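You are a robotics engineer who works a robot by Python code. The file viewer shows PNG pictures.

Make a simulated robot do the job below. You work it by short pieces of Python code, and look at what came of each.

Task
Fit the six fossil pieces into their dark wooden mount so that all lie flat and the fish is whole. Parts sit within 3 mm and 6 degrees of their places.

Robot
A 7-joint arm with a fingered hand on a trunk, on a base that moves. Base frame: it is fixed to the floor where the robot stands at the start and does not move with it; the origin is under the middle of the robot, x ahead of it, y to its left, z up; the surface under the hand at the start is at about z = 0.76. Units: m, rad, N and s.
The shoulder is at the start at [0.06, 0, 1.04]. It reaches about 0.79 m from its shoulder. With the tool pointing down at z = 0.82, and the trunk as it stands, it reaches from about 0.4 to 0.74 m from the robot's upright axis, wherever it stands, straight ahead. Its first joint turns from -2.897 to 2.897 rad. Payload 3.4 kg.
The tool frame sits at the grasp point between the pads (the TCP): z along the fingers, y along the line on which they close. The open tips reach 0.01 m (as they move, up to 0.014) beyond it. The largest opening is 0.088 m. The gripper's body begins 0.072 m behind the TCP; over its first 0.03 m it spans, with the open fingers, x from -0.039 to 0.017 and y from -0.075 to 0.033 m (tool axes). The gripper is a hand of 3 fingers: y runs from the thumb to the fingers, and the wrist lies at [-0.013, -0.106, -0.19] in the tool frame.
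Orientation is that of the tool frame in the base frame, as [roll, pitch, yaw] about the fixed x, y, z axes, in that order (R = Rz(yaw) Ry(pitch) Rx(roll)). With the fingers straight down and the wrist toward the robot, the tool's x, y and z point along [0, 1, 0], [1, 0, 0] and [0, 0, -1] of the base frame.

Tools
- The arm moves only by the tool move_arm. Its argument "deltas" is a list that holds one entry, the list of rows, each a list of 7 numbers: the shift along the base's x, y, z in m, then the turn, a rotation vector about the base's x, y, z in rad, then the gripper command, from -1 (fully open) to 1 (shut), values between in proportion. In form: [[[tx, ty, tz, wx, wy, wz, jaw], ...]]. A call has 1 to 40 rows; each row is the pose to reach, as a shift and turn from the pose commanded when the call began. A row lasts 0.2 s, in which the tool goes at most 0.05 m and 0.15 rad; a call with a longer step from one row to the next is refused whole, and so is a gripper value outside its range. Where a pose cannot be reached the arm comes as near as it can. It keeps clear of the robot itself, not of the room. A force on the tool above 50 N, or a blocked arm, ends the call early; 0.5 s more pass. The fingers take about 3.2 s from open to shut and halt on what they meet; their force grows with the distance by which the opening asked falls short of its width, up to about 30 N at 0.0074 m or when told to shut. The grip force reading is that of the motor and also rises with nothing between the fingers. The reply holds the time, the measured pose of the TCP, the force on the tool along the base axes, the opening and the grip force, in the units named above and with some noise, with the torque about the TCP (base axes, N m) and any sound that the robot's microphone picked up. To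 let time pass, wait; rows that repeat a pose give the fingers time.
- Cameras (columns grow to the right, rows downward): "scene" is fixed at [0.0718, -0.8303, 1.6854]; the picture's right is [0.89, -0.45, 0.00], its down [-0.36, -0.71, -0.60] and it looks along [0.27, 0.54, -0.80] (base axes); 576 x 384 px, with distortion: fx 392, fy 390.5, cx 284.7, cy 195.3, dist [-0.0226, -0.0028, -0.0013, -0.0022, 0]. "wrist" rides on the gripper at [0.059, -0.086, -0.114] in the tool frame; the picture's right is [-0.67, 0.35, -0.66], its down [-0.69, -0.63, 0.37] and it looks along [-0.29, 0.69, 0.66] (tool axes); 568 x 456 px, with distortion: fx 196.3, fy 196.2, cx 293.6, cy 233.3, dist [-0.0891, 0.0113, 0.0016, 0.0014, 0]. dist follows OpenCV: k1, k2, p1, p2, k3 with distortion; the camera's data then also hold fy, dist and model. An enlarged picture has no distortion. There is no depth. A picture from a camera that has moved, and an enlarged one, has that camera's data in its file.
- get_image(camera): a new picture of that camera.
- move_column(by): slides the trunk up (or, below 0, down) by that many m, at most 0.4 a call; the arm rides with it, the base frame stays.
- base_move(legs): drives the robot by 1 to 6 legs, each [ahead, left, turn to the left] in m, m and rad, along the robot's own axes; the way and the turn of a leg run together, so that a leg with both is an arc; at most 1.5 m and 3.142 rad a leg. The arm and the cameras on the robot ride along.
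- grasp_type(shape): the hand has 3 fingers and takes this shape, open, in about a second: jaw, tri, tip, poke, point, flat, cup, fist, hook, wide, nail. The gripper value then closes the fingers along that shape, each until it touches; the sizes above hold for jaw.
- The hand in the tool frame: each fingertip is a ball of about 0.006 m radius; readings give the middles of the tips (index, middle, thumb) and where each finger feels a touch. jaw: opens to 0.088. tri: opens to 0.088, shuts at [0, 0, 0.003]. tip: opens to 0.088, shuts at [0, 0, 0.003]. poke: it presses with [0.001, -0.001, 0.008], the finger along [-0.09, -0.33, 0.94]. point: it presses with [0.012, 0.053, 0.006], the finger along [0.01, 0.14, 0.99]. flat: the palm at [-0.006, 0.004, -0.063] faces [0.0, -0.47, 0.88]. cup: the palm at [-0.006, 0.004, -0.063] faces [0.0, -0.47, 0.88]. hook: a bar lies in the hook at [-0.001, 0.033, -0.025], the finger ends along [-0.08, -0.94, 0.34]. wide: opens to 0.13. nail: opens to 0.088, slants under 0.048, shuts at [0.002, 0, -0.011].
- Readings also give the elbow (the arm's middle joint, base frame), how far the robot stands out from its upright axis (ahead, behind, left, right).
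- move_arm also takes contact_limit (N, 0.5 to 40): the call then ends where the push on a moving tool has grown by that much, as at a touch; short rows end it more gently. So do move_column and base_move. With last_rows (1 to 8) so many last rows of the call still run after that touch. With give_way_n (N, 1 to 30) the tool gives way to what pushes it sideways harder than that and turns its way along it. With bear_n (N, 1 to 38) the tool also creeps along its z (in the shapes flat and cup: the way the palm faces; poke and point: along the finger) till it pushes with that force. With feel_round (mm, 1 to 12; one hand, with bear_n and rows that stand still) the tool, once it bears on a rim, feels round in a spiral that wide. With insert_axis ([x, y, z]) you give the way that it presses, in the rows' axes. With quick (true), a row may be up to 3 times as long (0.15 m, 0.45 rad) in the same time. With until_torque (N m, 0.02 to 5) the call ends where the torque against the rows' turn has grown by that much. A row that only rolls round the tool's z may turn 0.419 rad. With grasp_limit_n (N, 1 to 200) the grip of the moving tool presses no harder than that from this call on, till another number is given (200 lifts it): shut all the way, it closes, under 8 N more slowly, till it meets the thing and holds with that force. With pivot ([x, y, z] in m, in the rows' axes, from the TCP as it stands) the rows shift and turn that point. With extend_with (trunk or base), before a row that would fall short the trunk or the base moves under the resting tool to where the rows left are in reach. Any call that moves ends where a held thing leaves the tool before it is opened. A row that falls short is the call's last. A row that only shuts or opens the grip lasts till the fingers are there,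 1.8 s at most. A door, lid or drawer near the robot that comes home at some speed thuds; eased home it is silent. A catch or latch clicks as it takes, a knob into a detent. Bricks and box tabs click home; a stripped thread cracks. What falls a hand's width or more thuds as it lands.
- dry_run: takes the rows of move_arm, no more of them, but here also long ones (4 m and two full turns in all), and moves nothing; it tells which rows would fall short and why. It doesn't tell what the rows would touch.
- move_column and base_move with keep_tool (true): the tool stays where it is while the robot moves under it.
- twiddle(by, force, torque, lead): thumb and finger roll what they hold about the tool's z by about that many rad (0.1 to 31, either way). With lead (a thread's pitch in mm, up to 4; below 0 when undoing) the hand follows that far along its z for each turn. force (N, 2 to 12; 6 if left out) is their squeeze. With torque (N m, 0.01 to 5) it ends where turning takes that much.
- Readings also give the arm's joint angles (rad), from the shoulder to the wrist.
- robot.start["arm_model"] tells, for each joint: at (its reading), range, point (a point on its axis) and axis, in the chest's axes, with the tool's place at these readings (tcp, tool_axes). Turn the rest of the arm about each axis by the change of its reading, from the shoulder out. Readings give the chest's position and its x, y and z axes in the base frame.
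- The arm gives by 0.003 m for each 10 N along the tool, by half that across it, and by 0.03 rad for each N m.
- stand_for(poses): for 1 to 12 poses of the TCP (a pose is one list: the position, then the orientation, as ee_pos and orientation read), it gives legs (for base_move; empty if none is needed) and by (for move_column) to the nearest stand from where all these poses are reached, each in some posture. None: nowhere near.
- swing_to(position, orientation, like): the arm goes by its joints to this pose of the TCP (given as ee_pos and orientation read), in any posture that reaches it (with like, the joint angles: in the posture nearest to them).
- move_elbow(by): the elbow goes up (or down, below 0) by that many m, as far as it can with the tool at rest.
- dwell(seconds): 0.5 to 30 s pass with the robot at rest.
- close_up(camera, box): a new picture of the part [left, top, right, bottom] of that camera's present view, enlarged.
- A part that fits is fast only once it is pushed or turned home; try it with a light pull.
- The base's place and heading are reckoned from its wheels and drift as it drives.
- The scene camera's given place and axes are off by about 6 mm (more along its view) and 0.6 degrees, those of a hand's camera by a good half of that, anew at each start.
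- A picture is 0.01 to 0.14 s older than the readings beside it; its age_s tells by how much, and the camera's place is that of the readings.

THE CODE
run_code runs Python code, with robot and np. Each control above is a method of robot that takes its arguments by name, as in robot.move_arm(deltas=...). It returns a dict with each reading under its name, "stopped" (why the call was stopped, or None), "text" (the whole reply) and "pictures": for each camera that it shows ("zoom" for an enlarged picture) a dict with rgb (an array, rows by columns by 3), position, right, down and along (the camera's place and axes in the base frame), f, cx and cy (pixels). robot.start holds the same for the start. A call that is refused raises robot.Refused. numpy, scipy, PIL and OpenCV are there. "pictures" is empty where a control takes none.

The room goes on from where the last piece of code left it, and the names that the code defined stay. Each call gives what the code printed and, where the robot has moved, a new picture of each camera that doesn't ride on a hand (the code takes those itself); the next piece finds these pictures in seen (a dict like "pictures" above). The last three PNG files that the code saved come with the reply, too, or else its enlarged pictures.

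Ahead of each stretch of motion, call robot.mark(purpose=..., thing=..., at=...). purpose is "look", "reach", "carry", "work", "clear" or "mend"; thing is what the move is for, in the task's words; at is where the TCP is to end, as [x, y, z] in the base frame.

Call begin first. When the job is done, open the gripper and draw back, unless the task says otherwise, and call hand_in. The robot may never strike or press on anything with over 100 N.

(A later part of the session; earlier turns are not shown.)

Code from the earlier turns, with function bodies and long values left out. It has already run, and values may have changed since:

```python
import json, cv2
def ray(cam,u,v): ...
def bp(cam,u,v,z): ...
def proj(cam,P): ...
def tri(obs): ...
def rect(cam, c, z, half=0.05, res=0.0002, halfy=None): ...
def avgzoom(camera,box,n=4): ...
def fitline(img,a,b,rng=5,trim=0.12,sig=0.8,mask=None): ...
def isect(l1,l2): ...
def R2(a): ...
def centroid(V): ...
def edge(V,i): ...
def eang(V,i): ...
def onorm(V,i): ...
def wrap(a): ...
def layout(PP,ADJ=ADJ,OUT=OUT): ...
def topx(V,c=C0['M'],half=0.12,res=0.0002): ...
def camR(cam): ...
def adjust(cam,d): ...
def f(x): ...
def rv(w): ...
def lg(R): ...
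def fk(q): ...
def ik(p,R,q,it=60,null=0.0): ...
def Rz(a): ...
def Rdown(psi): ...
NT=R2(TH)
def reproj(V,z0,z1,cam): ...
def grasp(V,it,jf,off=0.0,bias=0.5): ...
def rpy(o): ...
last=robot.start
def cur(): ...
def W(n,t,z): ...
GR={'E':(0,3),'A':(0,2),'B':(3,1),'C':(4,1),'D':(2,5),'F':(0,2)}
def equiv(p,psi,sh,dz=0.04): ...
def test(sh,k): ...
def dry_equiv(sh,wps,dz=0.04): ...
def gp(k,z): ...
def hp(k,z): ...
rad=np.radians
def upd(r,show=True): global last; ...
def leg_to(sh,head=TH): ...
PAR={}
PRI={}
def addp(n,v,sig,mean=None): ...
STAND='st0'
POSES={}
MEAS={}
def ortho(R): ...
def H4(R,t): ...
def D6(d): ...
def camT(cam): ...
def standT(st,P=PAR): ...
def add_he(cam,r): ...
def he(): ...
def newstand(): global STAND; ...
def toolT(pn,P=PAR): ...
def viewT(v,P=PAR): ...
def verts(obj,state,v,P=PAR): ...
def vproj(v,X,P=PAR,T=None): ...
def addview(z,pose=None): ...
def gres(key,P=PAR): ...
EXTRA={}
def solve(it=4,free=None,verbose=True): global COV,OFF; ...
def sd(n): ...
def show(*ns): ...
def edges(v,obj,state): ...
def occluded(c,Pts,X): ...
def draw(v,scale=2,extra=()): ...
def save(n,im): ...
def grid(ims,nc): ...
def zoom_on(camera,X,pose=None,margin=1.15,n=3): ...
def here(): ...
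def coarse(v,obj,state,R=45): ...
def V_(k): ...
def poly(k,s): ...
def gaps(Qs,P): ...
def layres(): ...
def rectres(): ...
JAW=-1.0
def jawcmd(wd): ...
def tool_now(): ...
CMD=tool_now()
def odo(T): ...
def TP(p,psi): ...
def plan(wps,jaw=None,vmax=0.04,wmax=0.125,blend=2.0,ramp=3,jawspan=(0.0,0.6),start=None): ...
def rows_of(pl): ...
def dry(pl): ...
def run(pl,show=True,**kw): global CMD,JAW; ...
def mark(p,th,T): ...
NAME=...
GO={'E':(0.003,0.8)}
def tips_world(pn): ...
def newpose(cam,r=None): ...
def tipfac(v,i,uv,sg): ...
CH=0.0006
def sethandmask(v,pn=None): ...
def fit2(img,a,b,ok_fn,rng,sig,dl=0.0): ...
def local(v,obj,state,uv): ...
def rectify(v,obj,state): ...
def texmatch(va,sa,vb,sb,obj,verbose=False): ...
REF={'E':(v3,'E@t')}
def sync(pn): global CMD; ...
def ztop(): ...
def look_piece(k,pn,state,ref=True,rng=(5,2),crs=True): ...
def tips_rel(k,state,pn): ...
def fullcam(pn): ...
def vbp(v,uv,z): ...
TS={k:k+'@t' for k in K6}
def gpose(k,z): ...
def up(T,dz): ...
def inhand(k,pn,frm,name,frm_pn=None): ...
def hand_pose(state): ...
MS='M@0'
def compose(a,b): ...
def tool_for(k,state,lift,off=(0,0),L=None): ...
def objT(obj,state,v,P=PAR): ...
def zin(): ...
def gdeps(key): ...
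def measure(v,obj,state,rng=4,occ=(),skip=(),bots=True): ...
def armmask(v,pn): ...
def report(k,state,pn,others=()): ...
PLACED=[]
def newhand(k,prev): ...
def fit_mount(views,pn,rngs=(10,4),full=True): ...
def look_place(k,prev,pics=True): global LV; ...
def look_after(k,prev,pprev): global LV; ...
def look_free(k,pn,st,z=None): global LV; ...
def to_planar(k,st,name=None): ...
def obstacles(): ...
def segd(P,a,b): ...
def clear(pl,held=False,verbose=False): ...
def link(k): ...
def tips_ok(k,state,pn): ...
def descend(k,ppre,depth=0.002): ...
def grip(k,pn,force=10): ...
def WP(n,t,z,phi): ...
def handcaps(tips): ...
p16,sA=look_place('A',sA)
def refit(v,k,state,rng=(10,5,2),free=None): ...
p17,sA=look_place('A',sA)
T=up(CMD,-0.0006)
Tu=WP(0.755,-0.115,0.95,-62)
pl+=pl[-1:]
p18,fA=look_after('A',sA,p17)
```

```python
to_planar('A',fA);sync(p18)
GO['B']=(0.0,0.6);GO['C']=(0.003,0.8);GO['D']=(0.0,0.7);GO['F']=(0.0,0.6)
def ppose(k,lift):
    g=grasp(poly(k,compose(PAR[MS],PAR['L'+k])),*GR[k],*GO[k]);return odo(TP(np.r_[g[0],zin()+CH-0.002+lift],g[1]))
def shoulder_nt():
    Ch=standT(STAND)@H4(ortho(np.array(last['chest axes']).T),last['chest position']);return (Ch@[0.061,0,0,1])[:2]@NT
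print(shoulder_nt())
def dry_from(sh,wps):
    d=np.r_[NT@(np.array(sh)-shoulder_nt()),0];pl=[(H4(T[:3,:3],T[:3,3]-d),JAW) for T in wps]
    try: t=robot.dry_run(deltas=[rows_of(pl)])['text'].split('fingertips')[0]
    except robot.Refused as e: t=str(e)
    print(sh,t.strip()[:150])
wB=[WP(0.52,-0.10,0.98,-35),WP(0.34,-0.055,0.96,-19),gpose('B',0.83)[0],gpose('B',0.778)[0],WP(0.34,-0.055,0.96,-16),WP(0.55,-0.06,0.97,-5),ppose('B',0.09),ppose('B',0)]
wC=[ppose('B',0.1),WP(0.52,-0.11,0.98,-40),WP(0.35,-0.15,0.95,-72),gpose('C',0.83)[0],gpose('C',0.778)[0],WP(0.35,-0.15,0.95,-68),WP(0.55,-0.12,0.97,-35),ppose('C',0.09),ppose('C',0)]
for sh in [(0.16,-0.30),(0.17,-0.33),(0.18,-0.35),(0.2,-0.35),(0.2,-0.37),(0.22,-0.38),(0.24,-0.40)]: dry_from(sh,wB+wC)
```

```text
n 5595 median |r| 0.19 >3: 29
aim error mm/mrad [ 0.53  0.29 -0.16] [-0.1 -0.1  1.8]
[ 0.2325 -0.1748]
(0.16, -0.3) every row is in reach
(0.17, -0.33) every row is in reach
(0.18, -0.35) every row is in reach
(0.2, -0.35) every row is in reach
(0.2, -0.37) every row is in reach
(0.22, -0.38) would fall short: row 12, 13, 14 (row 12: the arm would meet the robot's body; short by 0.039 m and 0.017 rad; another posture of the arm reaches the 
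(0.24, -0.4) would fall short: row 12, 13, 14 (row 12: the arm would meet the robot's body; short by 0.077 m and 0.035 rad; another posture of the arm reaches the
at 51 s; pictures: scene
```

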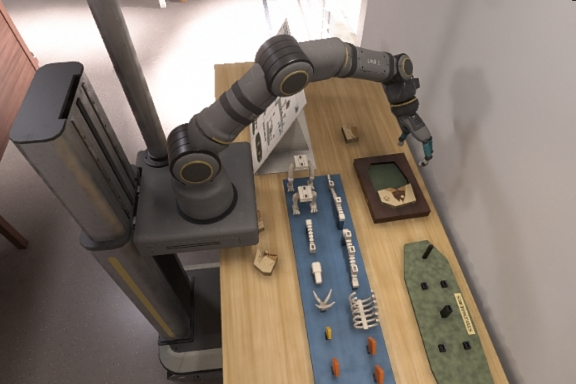

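```python
for sh in [(0.18,-0.30),(0.19,-0.31),(0.19,-0.325),(0.2,-0.325),(0.21,-0.325),(0.2,-0.34),(0.21,-0.34),(0.21,-0.355),(0.18,-0.37)]: dry_from(sh,wB+wC)
```

```text
(0.18, -0.3) would fall short: row 12, 13, 14 (row 12: the arm would meet the robot's body; short by 0.005 m and 0.0 rad; another posture of the arm reaches the la
(0.19, -0.31) would fall short: row 12, 13, 14 (row 12: the arm would meet the robot's body; short by 0.009 m and 0.0 rad; another posture of the arm reaches the la
(0.19, -0.325) would fall short: row 13, 14 (row 13: the arm would meet the robot's body; short by 0.053 m and 0.0 rad; another posture of the arm reaches the last p
(0.2, -0.325) would fall short: row 12, 13, 14 (row 12: the arm would meet the robot's body; short by 0.01 m and 0.0 rad; another posture of the arm reaches the las
(0.21, -0.325) would fall short: row 12, 13, 14 (row 12: the arm would meet the robot's body; short by 0.027 m and 0.0 rad; another posture of the arm reaches the la
(0.2, -0.34) would fall short: row 12, 13, 14 (row 12: the arm would meet the robot's body; short by 0.01 m and 0.0 rad; another posture of the arm reaches the las
(0.21, -0.34) would fall short: row 12, 13, 14 (row 12: the arm would meet the robot's body; short by 0.027 m and 0.0 rad; another posture of the arm reaches the la
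(0.21, -0.355) would fall short: row 12, 13, 14 (row 12: the arm would meet the robot's body; short by 0.027 m and 0.0 rad; another posture of the arm reaches the la
(0.18, -0.37) would fall short: row 8 (row 8: the arm is stretched; short by 0.046 m and 0.0 rad; another posture of the arm reaches the last pose; with extend_with
at 51 s; pictures: scene
```

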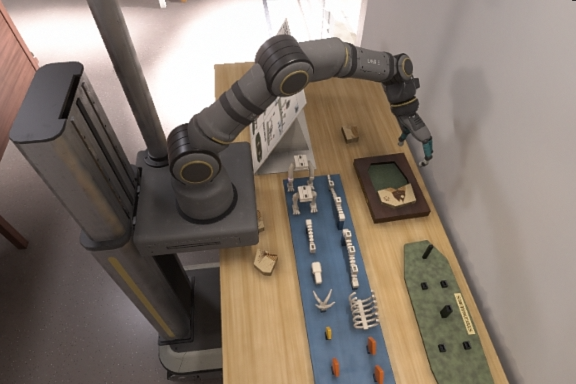

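```python
def dry_from(sh,wps,dh=0.0):
    S=np.linalg.inv(standT(STAND));a=(S@np.r_[W(*shoulder_nt(),0),1])[:3];b=(S@np.r_[W(*sh,0),1])[:3];A=H4(Rz(-dh),a-Rz(-dh)@b)
    pl=[(A@T,JAW) for T in wps]
    try: t=robot.dry_run(deltas=[rows_of(pl)])['text'].split('fingertips')[0]
    except robot.Refused as e: t=str(e)
    print(sh,round(np.degrees(dh)),t.strip()[:110])
for dh in (20,35,-20):
    for sh in [(0.2,-0.31),(0.2,-0.33),(0.215,-0.32),(0.215,-0.34),(0.23,-0.34),(0.23,-0.36),(0.26,-0.37)]: dry_from(sh,wB+wC,rad(dh))
```

```text
(0.2, -0.31) 20 every row is in reach
(0.2, -0.33) 20 every row is in reach
(0.215, -0.32) 20 every row is in reach
(0.215, -0.34) 20 every row is in reach
(0.23, -0.34) 20 every row is in reach
(0.23, -0.36) 20 every row is in reach
(0.26, -0.37) 20 every row is in reach
(0.2, -0.31) 35 every row is in reach
(0.2, -0.33) 35 every row is in reach
(0.215, -0.32) 35 every row is in reach
(0.215, -0.34) 35 every row is in reach
(0.23, -0.34) 35 every row is in reach
(0.23, -0.36) 35 every row is in reach
(0.26, -0.37) 35 every row is in reach
(0.2, -0.31) -20 would fall short: row 12, 13, 14 (row 12: the arm would meet the robot's body; short by 0.105 m and 0.017 rad;
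(0.2, -0.33) -20 would fall short: row 12, 13, 14 (row 12: the arm would meet the robot's body; short by 0.104 m and 0.017 rad;
(0.215, -0.32) -20 would fall short: row 12, 13, 14 (row 12: the arm would meet the robot's body; short by 0.104 m and 0.017 rad;
(0.215, -0.34) -20 would fall short: row 12, 13, 14 (row 12: the arm would meet the robot's body; short by 0.104 m and 0.017 rad;
(0.23, -0.34) -20 would fall short: row 12, 13, 14 (row 12: the arm would meet the robot's body; short by 0.104 m and 0.017 rad;
(0.23, -0.36) -20 would fall short: row 12, 13, 14 (row 12: the arm would meet the robot's body; short by 0.093 m and 0.017 rad;
(0.26, -0.37) -20 would fall short: row 12, 13, 14 (row 12: the arm would meet the robot's body; short by 0.095 m and 0.017 rad;
at 51 s; pictures: scene
```

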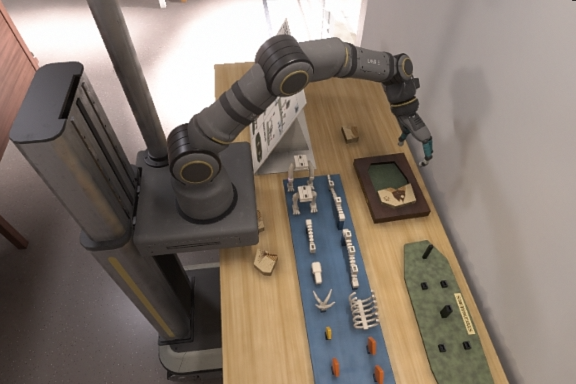

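```python
def base_to(sh,dh):
    global CMD
    x,y,h=last['robot x, y, heading'];S=np.linalg.inv(standT(STAND));a=(S@np.r_[W(*shoulder_nt(),0),1])[:2];b=(S@np.r_[W(*sh,0),1])[:2]
    tgt=b+R2(dh)@(np.array([x,y])-a);d=R2(-h)@(tgt-[x,y]);th=dh
    V=np.eye(2) if abs(th)<1e-6 else np.array([[np.sin(th),-(1-np.cos(th))],[1-np.cos(th),np.sin(th)]])/th
    leg=[*map(float,np.linalg.solve(V,d)),float(th)];print(leg)
    upd(robot.base_move(legs=[leg]))
    x1,y1,h1=last['robot x, y, heading'];CMD=H4(Rz(h1),[x1,y1,0])@np.linalg.inv(H4(Rz(h),[x,y,0]))@CMD;newstand()
mark('reach',NAME['B'],gpose('B',0.779)[0])
base_to((0.225,-0.34),rad(20))
T,wd=gpose('B',0.83)
pl=plan([WP(0.52,-0.085,0.985,-30),WP(0.335,-0.052,0.97,-19),T],jaw=jawcmd(wd+0.017),blend=3);pl+=pl[-1:]*2
clear(pl);dry(pl)
```

```text
[-0.03520265847870604, -0.18449767707984202, 0.3490658503988659]
time_s: 52.4
ee_pos: [0.6146, -0.3297, 0.9505]
orientation: [3.141, 0.0, 0.49]
ft_force: [0.2, 0.2, -0.5]
moment: [0.03, 0.01, -0.01]
gripper_width: 0.067
grasp_force: 0.1
shape: jaw
fingertips: [[0.0049, 0.0389, 0.0032], [-0.0086, 0.0391, 0.0028], [0.0008, -0.0408, 0.0031]]
joint angles: [-0.122, 0.726, 0.283, 1.351, -0.925, 1.159, 1.829]
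elbow: [0.2859, -0.3581, 1.2524]
trunk travel left (down, up): [-0.553, 0.037]
robot x, y, heading: [0.0287, -0.3886, -0.009]
stands out: [0.62, 0.28, 0.28, 0.272]
chest position: [0.031, -0.3898, 1.0795]
chest axes: [[1.0, -0.005, -0.0001], [0.005, 1.0, -0.0014], [0.0001, 0.0014, 1.0]]
{'sign': (0.036, 'cam', 4), 'hip1': (0.055, 'fing', 12), 'hip2': (0.07, 'fing', 14), 'kit': (0.064, 'fing', 17), 'post': (0.175, 'fing', 0), 'wall': (0.123, 'fing', 0)} end q [-0.95  0.52  0.31  2.24 -1.01  0.95  2.72]
18 rows: every row is in reach
at 52 s; pictures: scene
```

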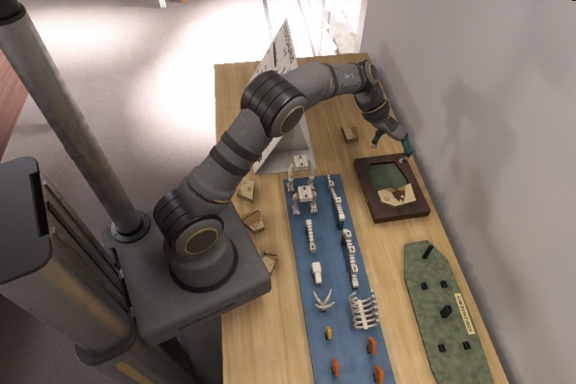

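```python
def relocalise():
    pn=here();PRI[pn]=(np.zeros(6),np.array([.0015]*3+[.002]*3));POSES[pn]['first']=True
    vm=zoom_on('wrist',verts('M',MS,None),pn,margin=1.25);sethandmask(vm);vm['occ']=list(PLACED)
    print(coarse(vm,'M',MS));solve(it=3,free=[STAND],verbose=False)
    fit_mount([vm],pn);solve(it=2);show(STAND,pn);save('a',draw(vm,1.5));return pn
p19=relocalise();print(shoulder_nt());T=odo(toolT(p19));print((T[:3,3]-CMD[:3,3])*1e3)
T,wd=gpose('B',0.83)
pl=plan([WP(0.56,-0.10,1.0,-33),WP(0.335,-0.056,0.985,-19),T],jaw=jawcmd(wd+0.017),blend=3);pl+=pl[-1:]*2
clear(pl);dry(pl)
clear([(gpose('B',0.778)[0],0)])
```

```text
[-3. -3.]
n 5907 median |r| 0.19 >3: 30
st2 [ 1.13 -7.93 -1.2 ] +- [1.74 2.11 2.53]
p19 [ 0.52 -0.25 -0.43 -1.3  -0.14 -1.34] +- [1.14 1.38 1.13 1.61 1.35 1.63]
[ 0.2255 -0.3411]
[ 0.4763 -0.0481 -0.229 ]
{'sign': (0.056, 'cam', 5), 'hip1': (0.055, 'fing', 13), 'hip2': (0.07, 'fing', 15), 'kit': (0.064, 'fing', 18), 'post': (0.175, 'fing', 0), 'wall': (0.123, 'fing', 0)} end q [-0.95  0.52  0.3   2.23 -1.01  0.96  2.71]
19 rows: every row is in reach
{'sign': (0.056, 'fing', 0), 'hip1': (0.085, 'palm', 0), 'hip2': (0.085, 'fing', 0), 'kit': (0.07, 'fing', 0), 'post': (0.421, 'fing', 0), 'wall': (0.477, 'fing', 0)} end q [-0.79  0.77  0.46  2.17 -1.25  1.01  2.92]
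at 52 s; pictures: scene, a.png
```

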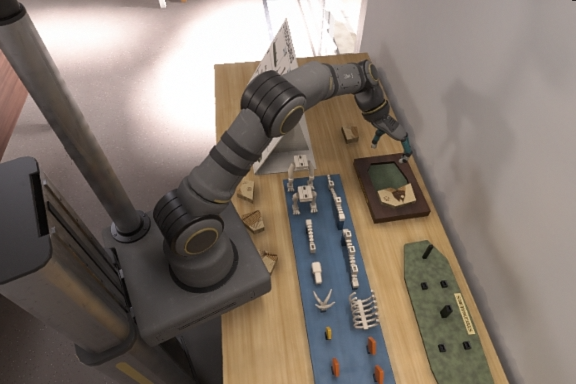

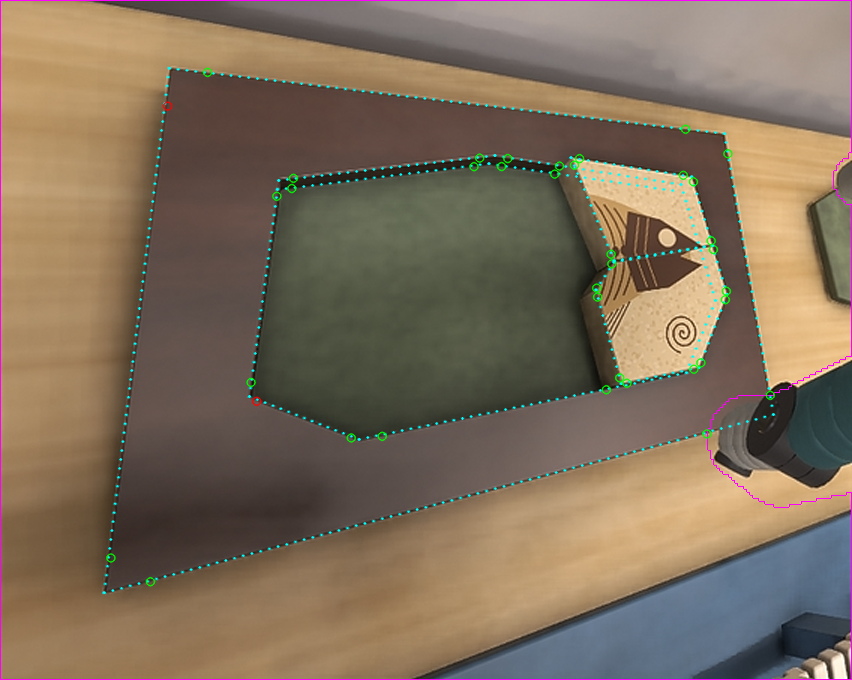

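```python
mark('reach',NAME['B'],gpose('B',0.779)[0]);run(pl)
p20=here();vb=look_piece('B',p20,'B@t');REF['B']=(vb,'B@t');link('B');show(p20,STAND,'gap');tips_rel('B','B@t',p20)
save('a',draw(vb));save('w',POSES[p20]['full']['rgb'])
dry(plan([gpose('B',ztop()-0.002)[0]],vmax=0.02))
```

```text
time_s: 56.3
ee_pos: [0.2821, -0.1508, 0.8297]
orientation: [3.134, 0.0, 0.923]
ft_force: [-1.0, 0.3, 0.1]
mean force: [0.51, -0.1, -0.29]
moment: [0.01, -0.01, 0.04]
gripper_width: 0.0583
grasp_force: 0.0
shape: jaw
fingertips: [[0.0057, 0.0348, 0.003], [-0.0094, 0.0351, 0.0033], [0.001, -0.0359, 0.0032]]
joint angles: [-0.689, 0.599, 0.579, 2.227, -1.147, 1.08, 2.794]
elbow: [0.2113, -0.2695, 1.2797]
joints allow a turn about the tool's z of: [2.443, -0.873]
trunk travel left (down, up): [-0.553, 0.037]
robot x, y, heading: [0.0287, -0.3884, -0.009]
stands out: [0.299, 0.28, 0.371, 0.272]
chest position: [0.0299, -0.3896, 1.0791]
chest axes: [[1.0, -0.0058, 0.0006], [0.0058, 1.0, -0.0011], [-0.0005, 0.0011, 1.0]]
coarse [10.  7.]
55 55 n 6137 median |r| 0.19 >3: 30
p20 [-0.21 -0.21 -0.21  0.68 -0.22 -1.03] +- [0.52 0.6  0.51 1.24 1.17 1.13]
st2 [ 1.9  -6.95 -0.2 ] +- [1.06 1.07 1.92]
gap [0.42 0.54] +- [0.2  0.14]
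index centre off face 15.3, below top -45.0, along 37.9 of 67.4
middle centre off face 13.1, below top -44.6, along 23.0 of 67.4
thumb centre off face 14.6, below top -44.4, along 39.2 of 54.6
6 rows: every row is in reach
at 56 s; pictures: scene, a.png, w.png
```

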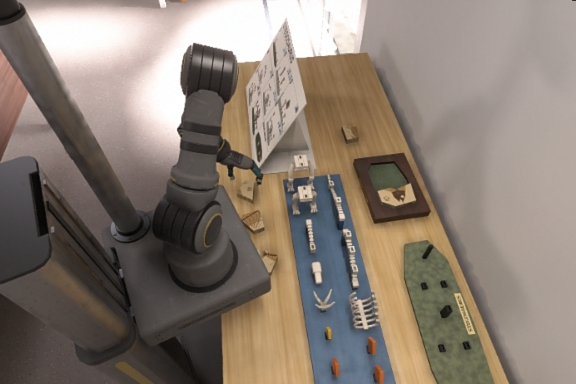

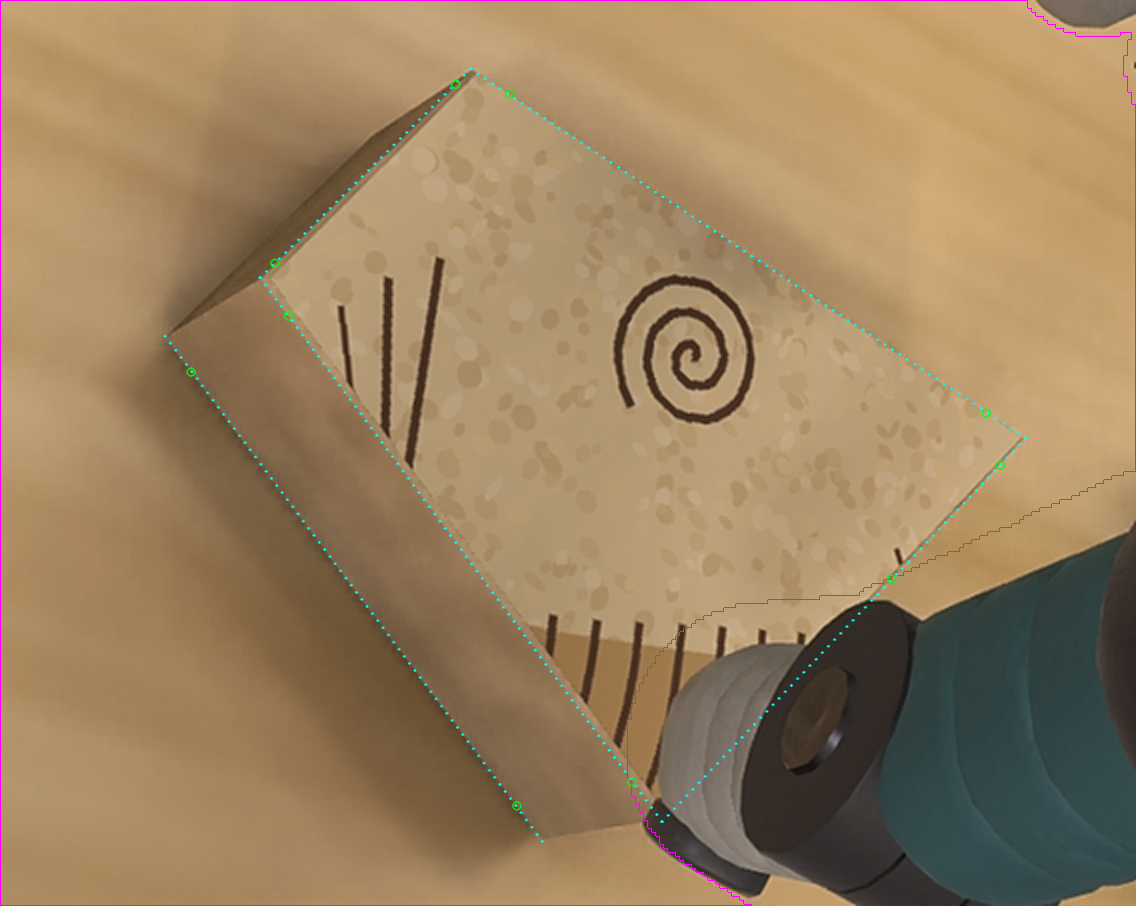

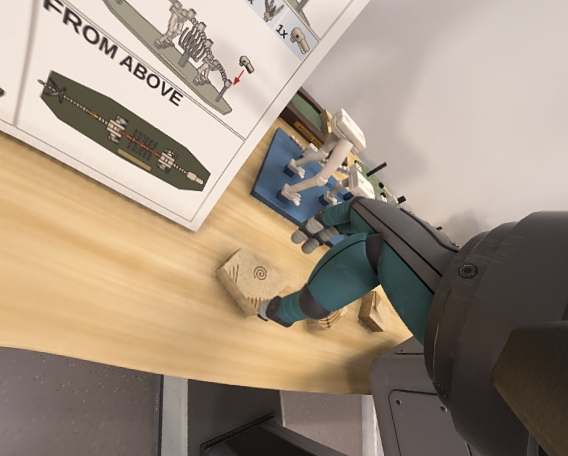

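```python
GO['B']=(0.001,0.7)
def descend(k,ppre,depth=0.002):
    sync(ppre);T,wd=gpose(k,ztop()-depth)
    pl=plan([up(T,0.02),T],vmax=0.02,blend=1.0,ramp=2);pl+=pl[-1:]*2
    mark('reach',NAME[k],T);run(pl,show=False)
    pn=here();v=zoom_on('wrist',verts(k,TS[k],None),pn);sethandmask(v)
    n=refit(v,k,TS[k],rng=(12,5,2),free=[pn])
    tips_rel(k,TS[k],pn);save('a',draw(v,1.5))
    return pn,n>15 and tips_ok(k,TS[k],pn)
p21,ok=descend('B',p20,0.0022)
if ok: p22,sB=grip('B',p21)
```

```text
aim error mm/mrad [-0.71 -1.99 -1.35] [-2.4 -4.1  2.2]
tex B 42
index centre off face 15.2, below top 5.4, along 41.6 of 67.4
middle centre off face 13.5, below top 5.7, along 26.6 of 67.4
thumb centre off face 15.4, below top 5.3, along 37.8 of 54.6
time_s: 59.8
ee_pos: [0.2863, -0.1481, 0.778]
orientation: [-3.138, 0.0, 0.952]
ft_force: [1.0, -0.3, 0.7]
mean force: [0.17, 0.07, -0.08]
moment: [-0.01, -0.02, 0.0]
gripper_width: 0.0345
grasp_force: 10.2
shape: jaw
fingertips: [[0.0057, 0.0216, 0.0034], [-0.0091, 0.0233, 0.0036], [0.0002, -0.0264, 0.0031]]
touch: [[0.0038, 0.017, 0.0034], [-0.0103, 0.0187, 0.0035], [-0.0011, -0.0213, 0.0034]]
joint angles: [-0.757, 0.771, 0.487, 2.175, -1.29, 1.025, 2.904]
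elbow: [0.2286, -0.2412, 1.2456]
joints allow a turn about the tool's z of: [2.443, -0.524]
trunk travel left (down, up): [-0.553, 0.037]
robot x, y, heading: [0.0287, -0.3884, -0.009]
stands out: [0.295, 0.28, 0.371, 0.272]
chest position: [0.0299, -0.3896, 1.0791]
chest axes: [[1.0, -0.0058, 0.0005], [0.0058, 1.0, -0.0011], [-0.0005, 0.0011, 1.0]]
tex B 27
B@h0 [ -2.62   0.15  -0.02  -0.76  -1.02 -13.37] +- [0.08 0.08 0.12 1.79 2.1  1.23]
index centre off face 4.7, below top 5.7, along 43.8 of 67.4
middle centre off face 4.6, below top 5.9, along 28.9 of 67.4
thumb centre off face 3.7, below top 5.2, along 35.0 of 54.6
at 60 s; pictures: scene, a.png, b.png
```

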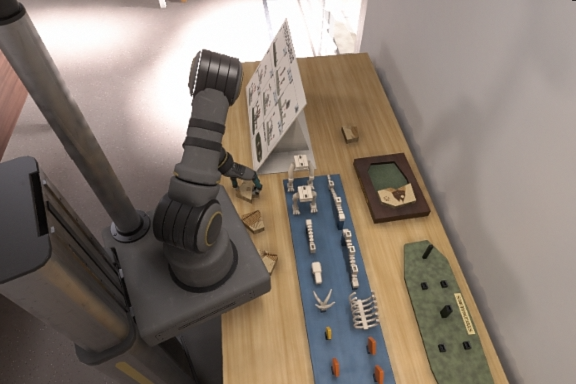

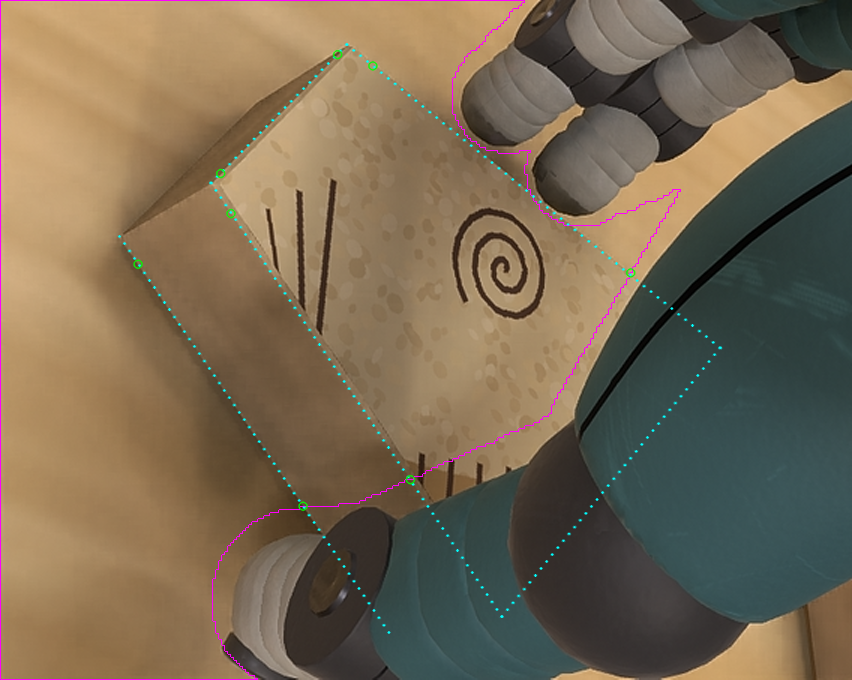

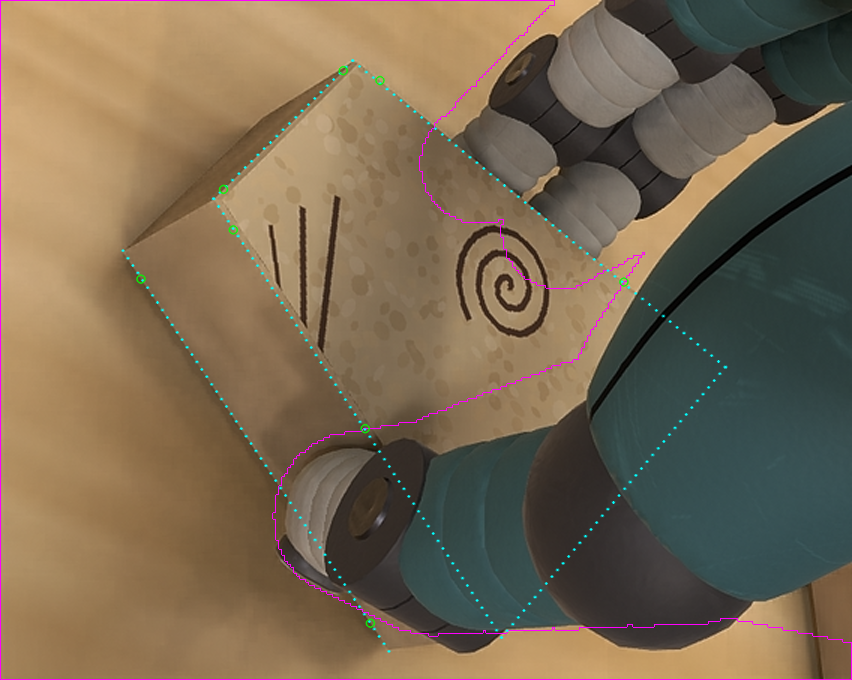

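```python
def sethandmask(v,pn=None):
    pn=pn or v['pose'];Tt=toolT(pn);T=np.linalg.inv(Tt)@viewT(v);H,W_=v['rgb'].shape[:2]
    U,V=np.meshgrid(np.arange(0,W_,2),np.arange(0,H,2));D=np.stack([(U-v['cx'])/v['f'],(V-v['cy'])/v['f'],np.ones(U.shape)],2)@T[:3,:3].T;D/=np.linalg.norm(D,axis=2,keepdims=True);ok=np.ones(U.shape,bool)
    r=POSES[pn]['r']
    for n,(a,b,r0,r1) in enumerate(handcaps(r['fingertips'])):
        if r['grasp_force']>3 and n in (0,2): a=a+np.array([0,0.002,-0.008])
        for s in np.linspace(0,1,8):
            p=a+s*(b-a)-T[:3,3];d=D@p;ok&=~((d>0)&(p@p-d*d<(r0+s*(r1-r0))**2))
    v['mask']=cv2.resize(ok.astype(np.uint8),None,fx=2,fy=2,interpolation=cv2.INTER_NEAREST)[:H,:W_]>0
Th=tool_for('B',sB,0.02,(-0.003,-0.003))
pl=plan([up(CMD,0.08),WP(0.345,-0.065,0.995,-14),WP(0.56,-0.10,1.01,-2),WP(0.745,-0.06,0.96,6),up(Th,0.05),Th],blend=3);pl+=pl[-1:]*2
clear(pl,held=True);dry(pl+[(tool_for('B',sB,0),1.0)])
```

```text
{'sign': (0.028, 'piece', 0), 'hip1': (0.053, 'fing', 3), 'hip2': (0.07, 'fing', 2), 'kit': (0.062, 'fing', 1), 'post': (0.192, 'piece', 19), 'wall': (0.034, 'fing', 21)} end q [-0.22  1.11  0.01  1.1  -0.67  0.42  0.97]
26 rows: every row is in reach
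at 60 s; pictures: scene
```

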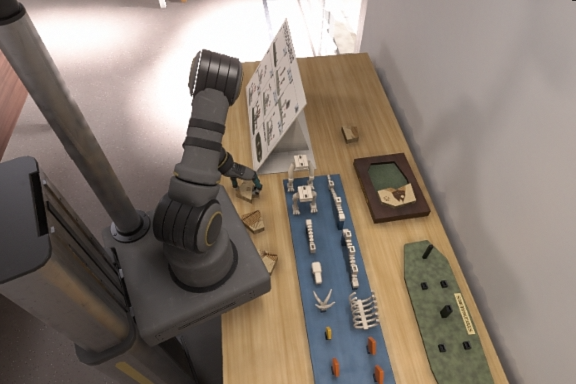

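```python
clear(pl[4:],held=True)
mark('carry',NAME['B'],tool_for('B',sB,0));run(pl)
p23,sB=look_place('B',sB);tips_rel('B',sB,p23)
```

```text
{'sign': (0.054, 'piece', 5), 'hip1': (0.057, 'fing', 0), 'hip2': (0.085, 'fing', 0), 'kit': (0.087, 'cam', 20), 'post': (0.192, 'piece', 15), 'wall': (0.034, 'fing', 17)} end q [-0.2   1.11  0.04  1.1  -0.72  0.43  1.  ]
time_s: 64.9
ee_pos: [0.7045, -0.2905, 0.8185]
orientation: [-3.13, 0.004, 1.351]
ft_force: [0.1, 0.5, -1.1]
mean force: [0.28, -0.3, -0.71]
moment: [-0.05, -0.01, 0.02]
gripper_width: 0.0341
grasp_force: 10.4
shape: jaw
fingertips: [[0.0057, 0.0216, 0.0034], [-0.0091, 0.0233, 0.0036], [0.0, -0.0258, 0.002]]
touch: [[0.0056, 0.0172, 0.0036], [-0.0092, 0.0189, 0.0031], [-0.0016, -0.0228, 0.0033]]
joint angles: [-0.119, 1.124, 0.182, 1.079, -0.895, 0.489, 1.072]
elbow: [0.3376, -0.3576, 1.1658]
joints allow a turn about the tool's z of: [0.698, -1.222]
trunk travel left (down, up): [-0.553, 0.037]
robot x, y, heading: [0.0287, -0.3884, -0.009]
stands out: [0.725, 0.28, 0.279, 0.272]
chest position: [0.0312, -0.3898, 1.0801]
chest axes: [[1.0, -0.0058, -0.0003], [0.0058, 1.0, -0.0007], [0.0003, 0.0007, 1.0]]
tex B 34
n 7201 median |r| 0.19 >3: 45
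B off (n,t) mm [-1.33 -4.28] yaw deg 0.71 above seat mm 21.31 tilt deg [ 1.06 -0.99]
  gaps {'B1|': [2.73, 3.33], 'B2|': [4.42, 4.71]}
B@h1 [-0.04 -0.3   0.12 21.72  1.43 16.61] +- [ 0.54  0.54  0.44  1.25  1.51 13.4 ]
p23 [ 0.43  0.67  0.01 -0.7  -0.08  0.14] +- [0.38 0.45 0.36 0.8  0.58 0.66]
gap [0.43 0.51] +- [0.2  0.14]
index centre off face 4.8, below top 5.9, along 43.6 of 67.4
middle centre off face 4.5, below top 5.8, along 28.7 of 67.4
thumb centre off face 3.1, below top 4.4, along 34.4 of 54.6
at 65 s; pictures: scene, a.png, b.png, c.png
```

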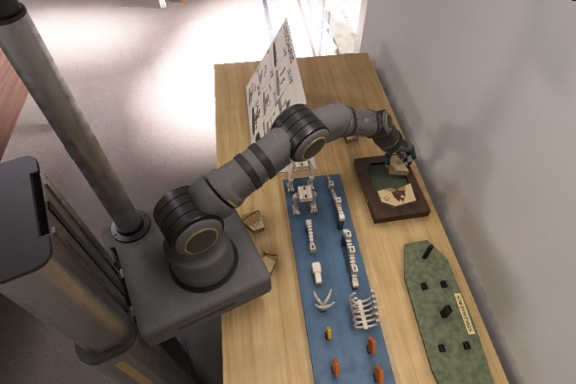

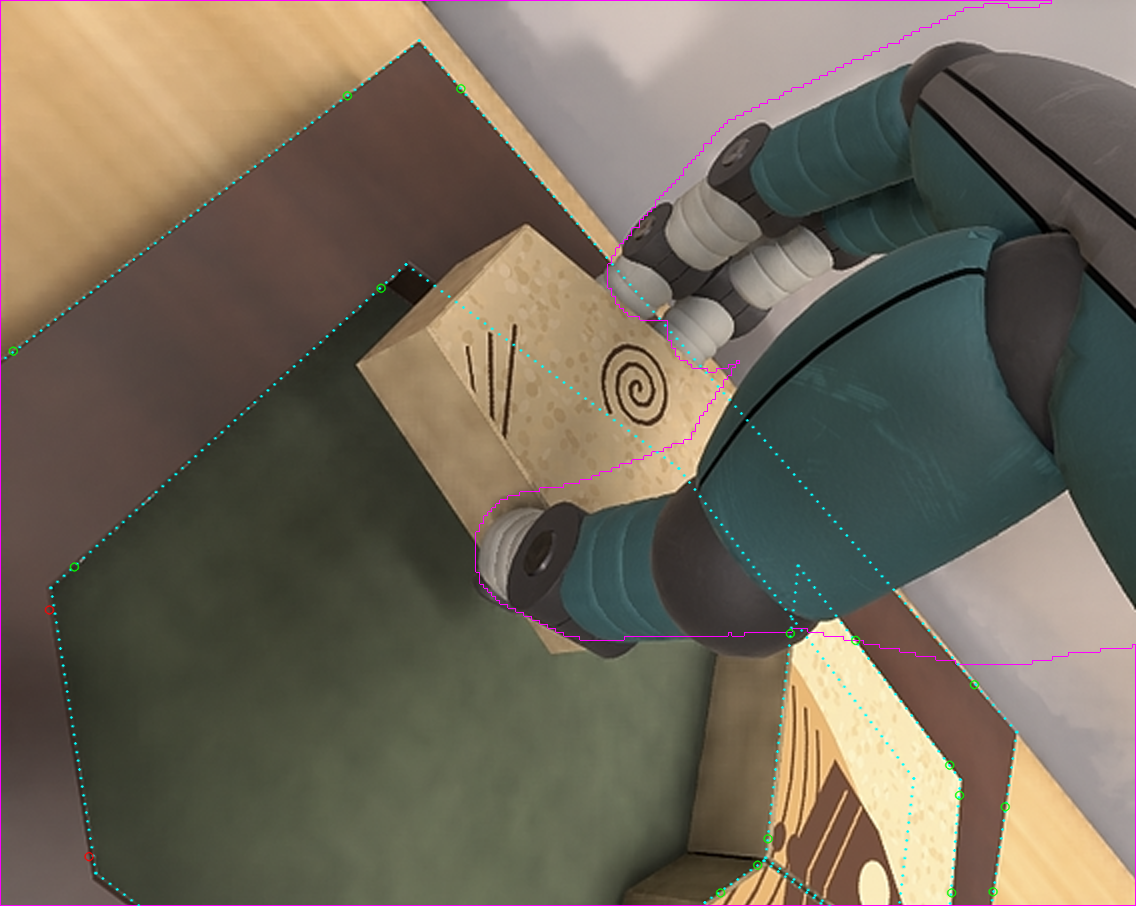

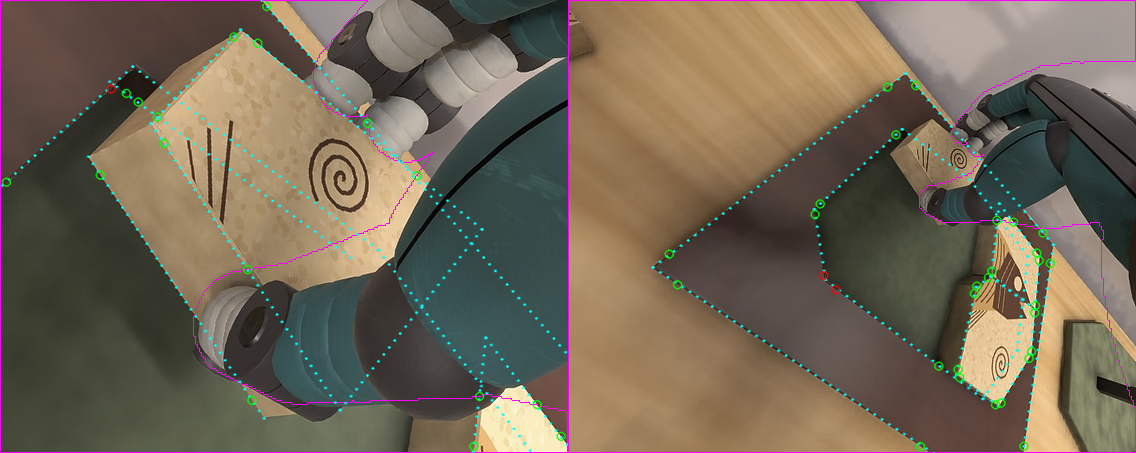

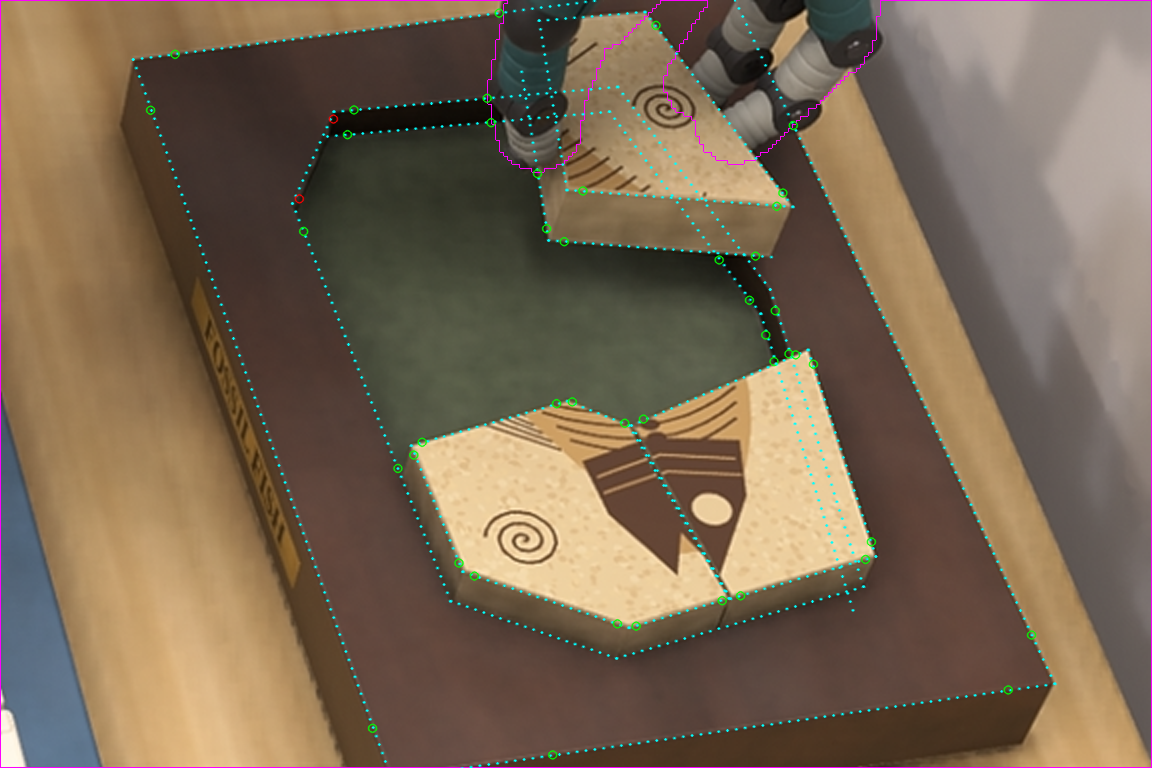

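```python
sync(p23)
pl=plan([tool_for('B',sB,0.011,(-0.0014,-0.002)),tool_for('B',sB,0.0015,(-0.0006,-0.0006))],vmax=0.0045,ramp=1,blend=1.0);pl+=pl[-1:]*2
run(pl,contact_limit=2.5)
p24,sB=look_place('B',sB)
```

```text
aim error mm/mrad [1.37 0.11 1.23] [ 0.9  9.7 -2.8]
time_s: 66.7
ee_pos: [0.7074, -0.2872, 0.7986]
orientation: [3.139, 0.021, 1.342]
ft_force: [-0.9, -1.0, 1.3]
mean force: [-0.48, -1.1, 0.09]
moment: [0.0, 0.02, 0.04]
gripper_width: 0.0345
grasp_force: 10.4
shape: jaw
fingertips: [[0.0057, 0.0216, 0.0034], [-0.0091, 0.0233, 0.0036], [0.0, -0.0258, 0.002]]
touch: [[0.0053, 0.017, 0.0031], [-0.0095, 0.0183, 0.0028], [-0.0006, -0.0219, 0.0015]]
joint angles: [-0.164, 1.185, 0.133, 1.03, -0.916, 0.48, 1.129]
elbow: [0.343, -0.3483, 1.1459]
joints allow a turn about the tool's z of: [0.524, -1.222]
trunk travel left (down, up): [-0.553, 0.037]
robot x, y, heading: [0.0287, -0.3884, -0.009]
stands out: [0.726, 0.28, 0.279, 0.272]
chest position: [0.0311, -0.39, 1.0801]
chest axes: [[1.0, -0.0058, -0.0001], [0.0058, 1.0, -0.0006], [0.0001, 0.0006, 1.0]]
tex B 35
n 8057 median |r| 0.19 >3: 51
B off (n,t) mm [-1.21  0.41] yaw deg -0.05 above seat mm 2.15 tilt deg [ 0.21 -0.03]
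  gaps {'B1|': [1.72, 1.43], 'B2|': [0.16, 0.11]}
B@h2 [-0.14 -0.01  0.32 -1.6   2.54 -3.88] +- [ 0.54  0.54  0.44  1.25  1.5  13.27]
p24 [ 0.39 -0.16 -0.85 -1.83 -2.52 -1.01] +- [0.32 0.37 0.32 0.74 0.54 0.58]
gap [0.44 0.5 ] +- [0.19 0.13]
at 67 s; pictures: scene, a.png, b.png, c.png
```

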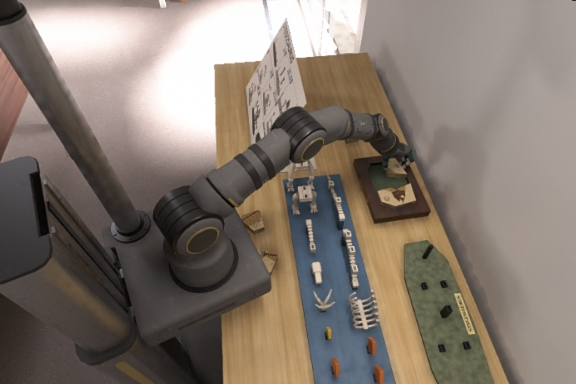

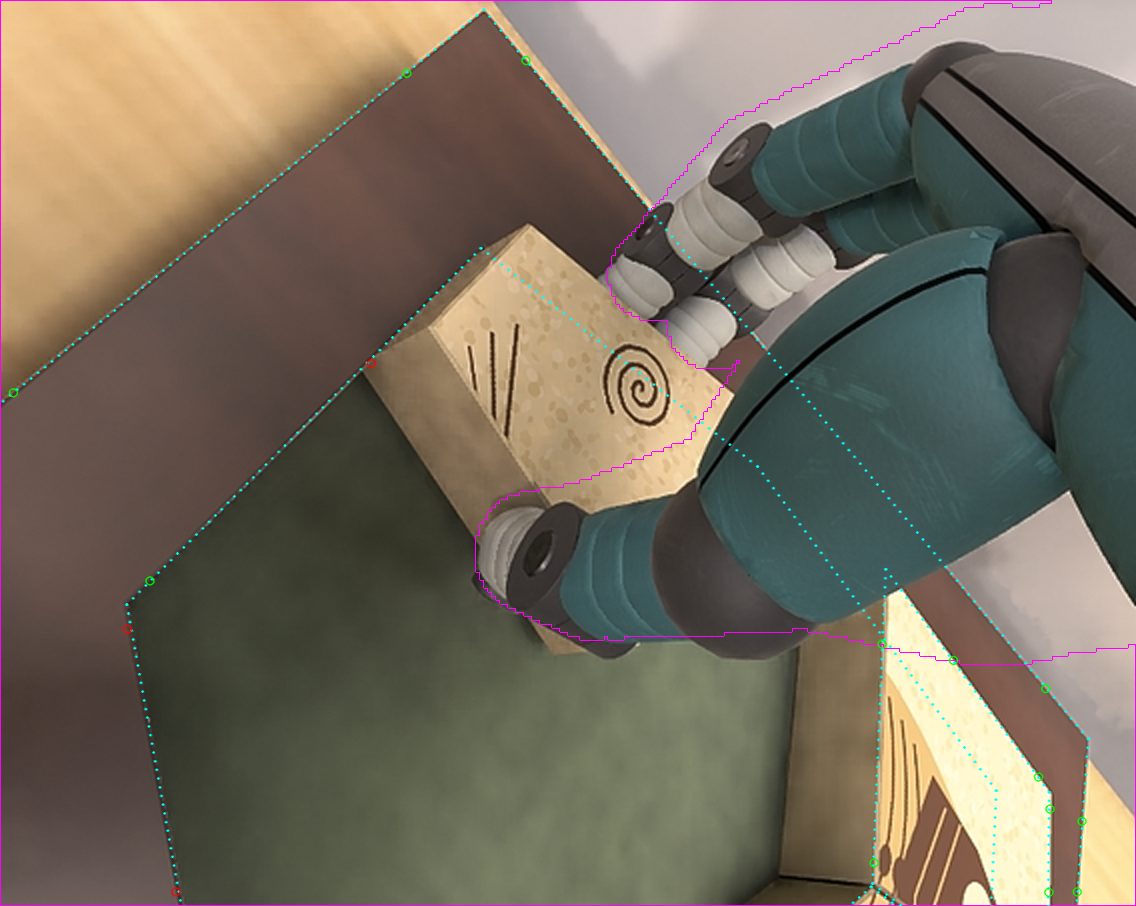

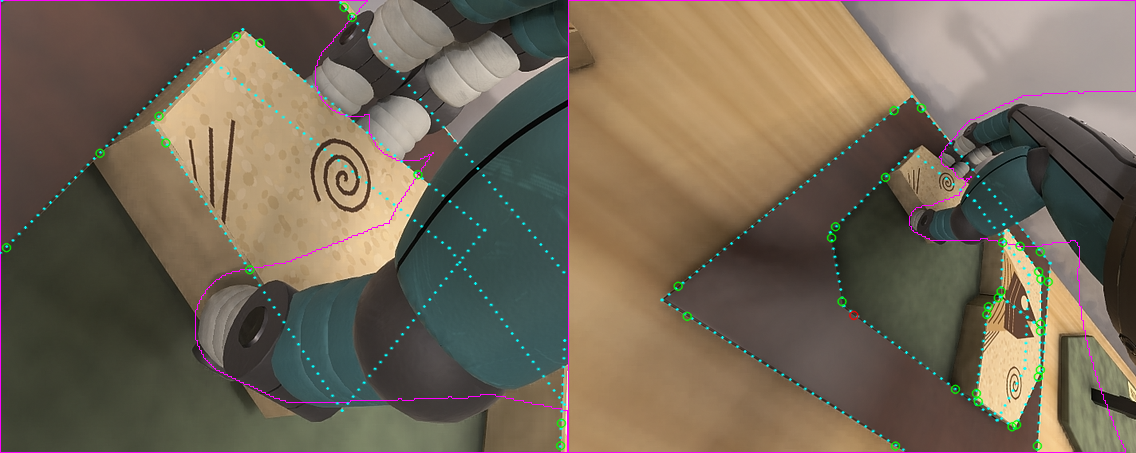

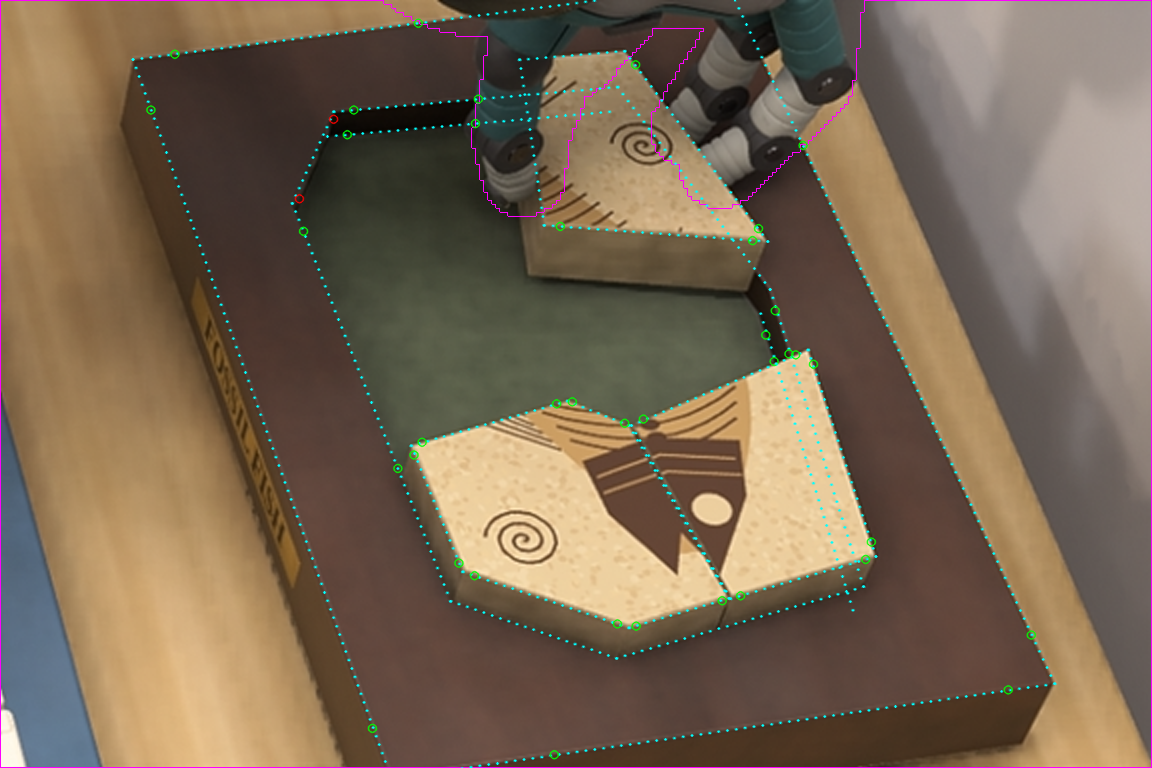

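```python
sync(p24)
T=tool_for('B',sB,0.0007,(0.0003,0.0002))
pl=plan([T],vmax=0.0015,ramp=1);pl+=pl[-1:]*3
run(pl)
p25,sB=look_place('B',sB,pics=False);save('c',draw(LV[3],1.5))
```

```text
aim error mm/mrad [-0.01  1.09  0.31] [3.4 0.7 3.2]
time_s: 68.0
ee_pos: [0.7081, -0.2871, 0.7976]
orientation: [3.128, 0.022, 1.344]
ft_force: [-0.4, -0.9, 0.4]
mean force: [-0.96, -0.29, 0.86]
moment: [0.01, -0.01, 0.01]
gripper_width: 0.0347
grasp_force: 10.4
shape: jaw
fingertips: [[0.0057, 0.0216, 0.0034], [-0.0091, 0.0233, 0.0036], [0.0, -0.0258, 0.002]]
touch: [[0.0046, 0.0176, 0.0043], [-0.0099, 0.0185, 0.004], [-0.0008, -0.0228, 0.0023]]
joint angles: [-0.171, 1.189, 0.12, 1.031, -0.923, 0.469, 1.143]
elbow: [0.3391, -0.3459, 1.1468]
joints allow a turn about the tool's z of: [0.524, -1.047]
trunk travel left (down, up): [-0.553, 0.037]
robot x, y, heading: [0.0287, -0.3884, -0.009]
stands out: [0.727, 0.28, 0.279, 0.272]
chest position: [0.031, -0.3898, 1.0801]
chest axes: [[1.0, -0.0057, 0.0], [0.0057, 1.0, -0.0007], [0.0, 0.0007, 1.0]]
tex B 35
n 8925 median |r| 0.20 >3: 54
B off (n,t) mm [-0.24  0.48] yaw deg -0.03 above seat mm 0.95 tilt deg [-0.57  0.5 ]
  gaps {'B1|': [0.54, 0.27], 'B2|': [0.23, 0.19]}
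B@h3 [-0.21  0.23  0.07 -8.76 -0.31 -0.64] +- [ 0.53  0.53  0.44  1.22  1.46 13.14]
p25 [-0.55 -0.38  0.96 -1.32 -0.51  0.05] +- [0.28 0.33 0.29 0.7  0.51 0.54]
gap [0.45 0.49] +- [0.19 0.13]
at 68 s; pictures: scene, c.png
```

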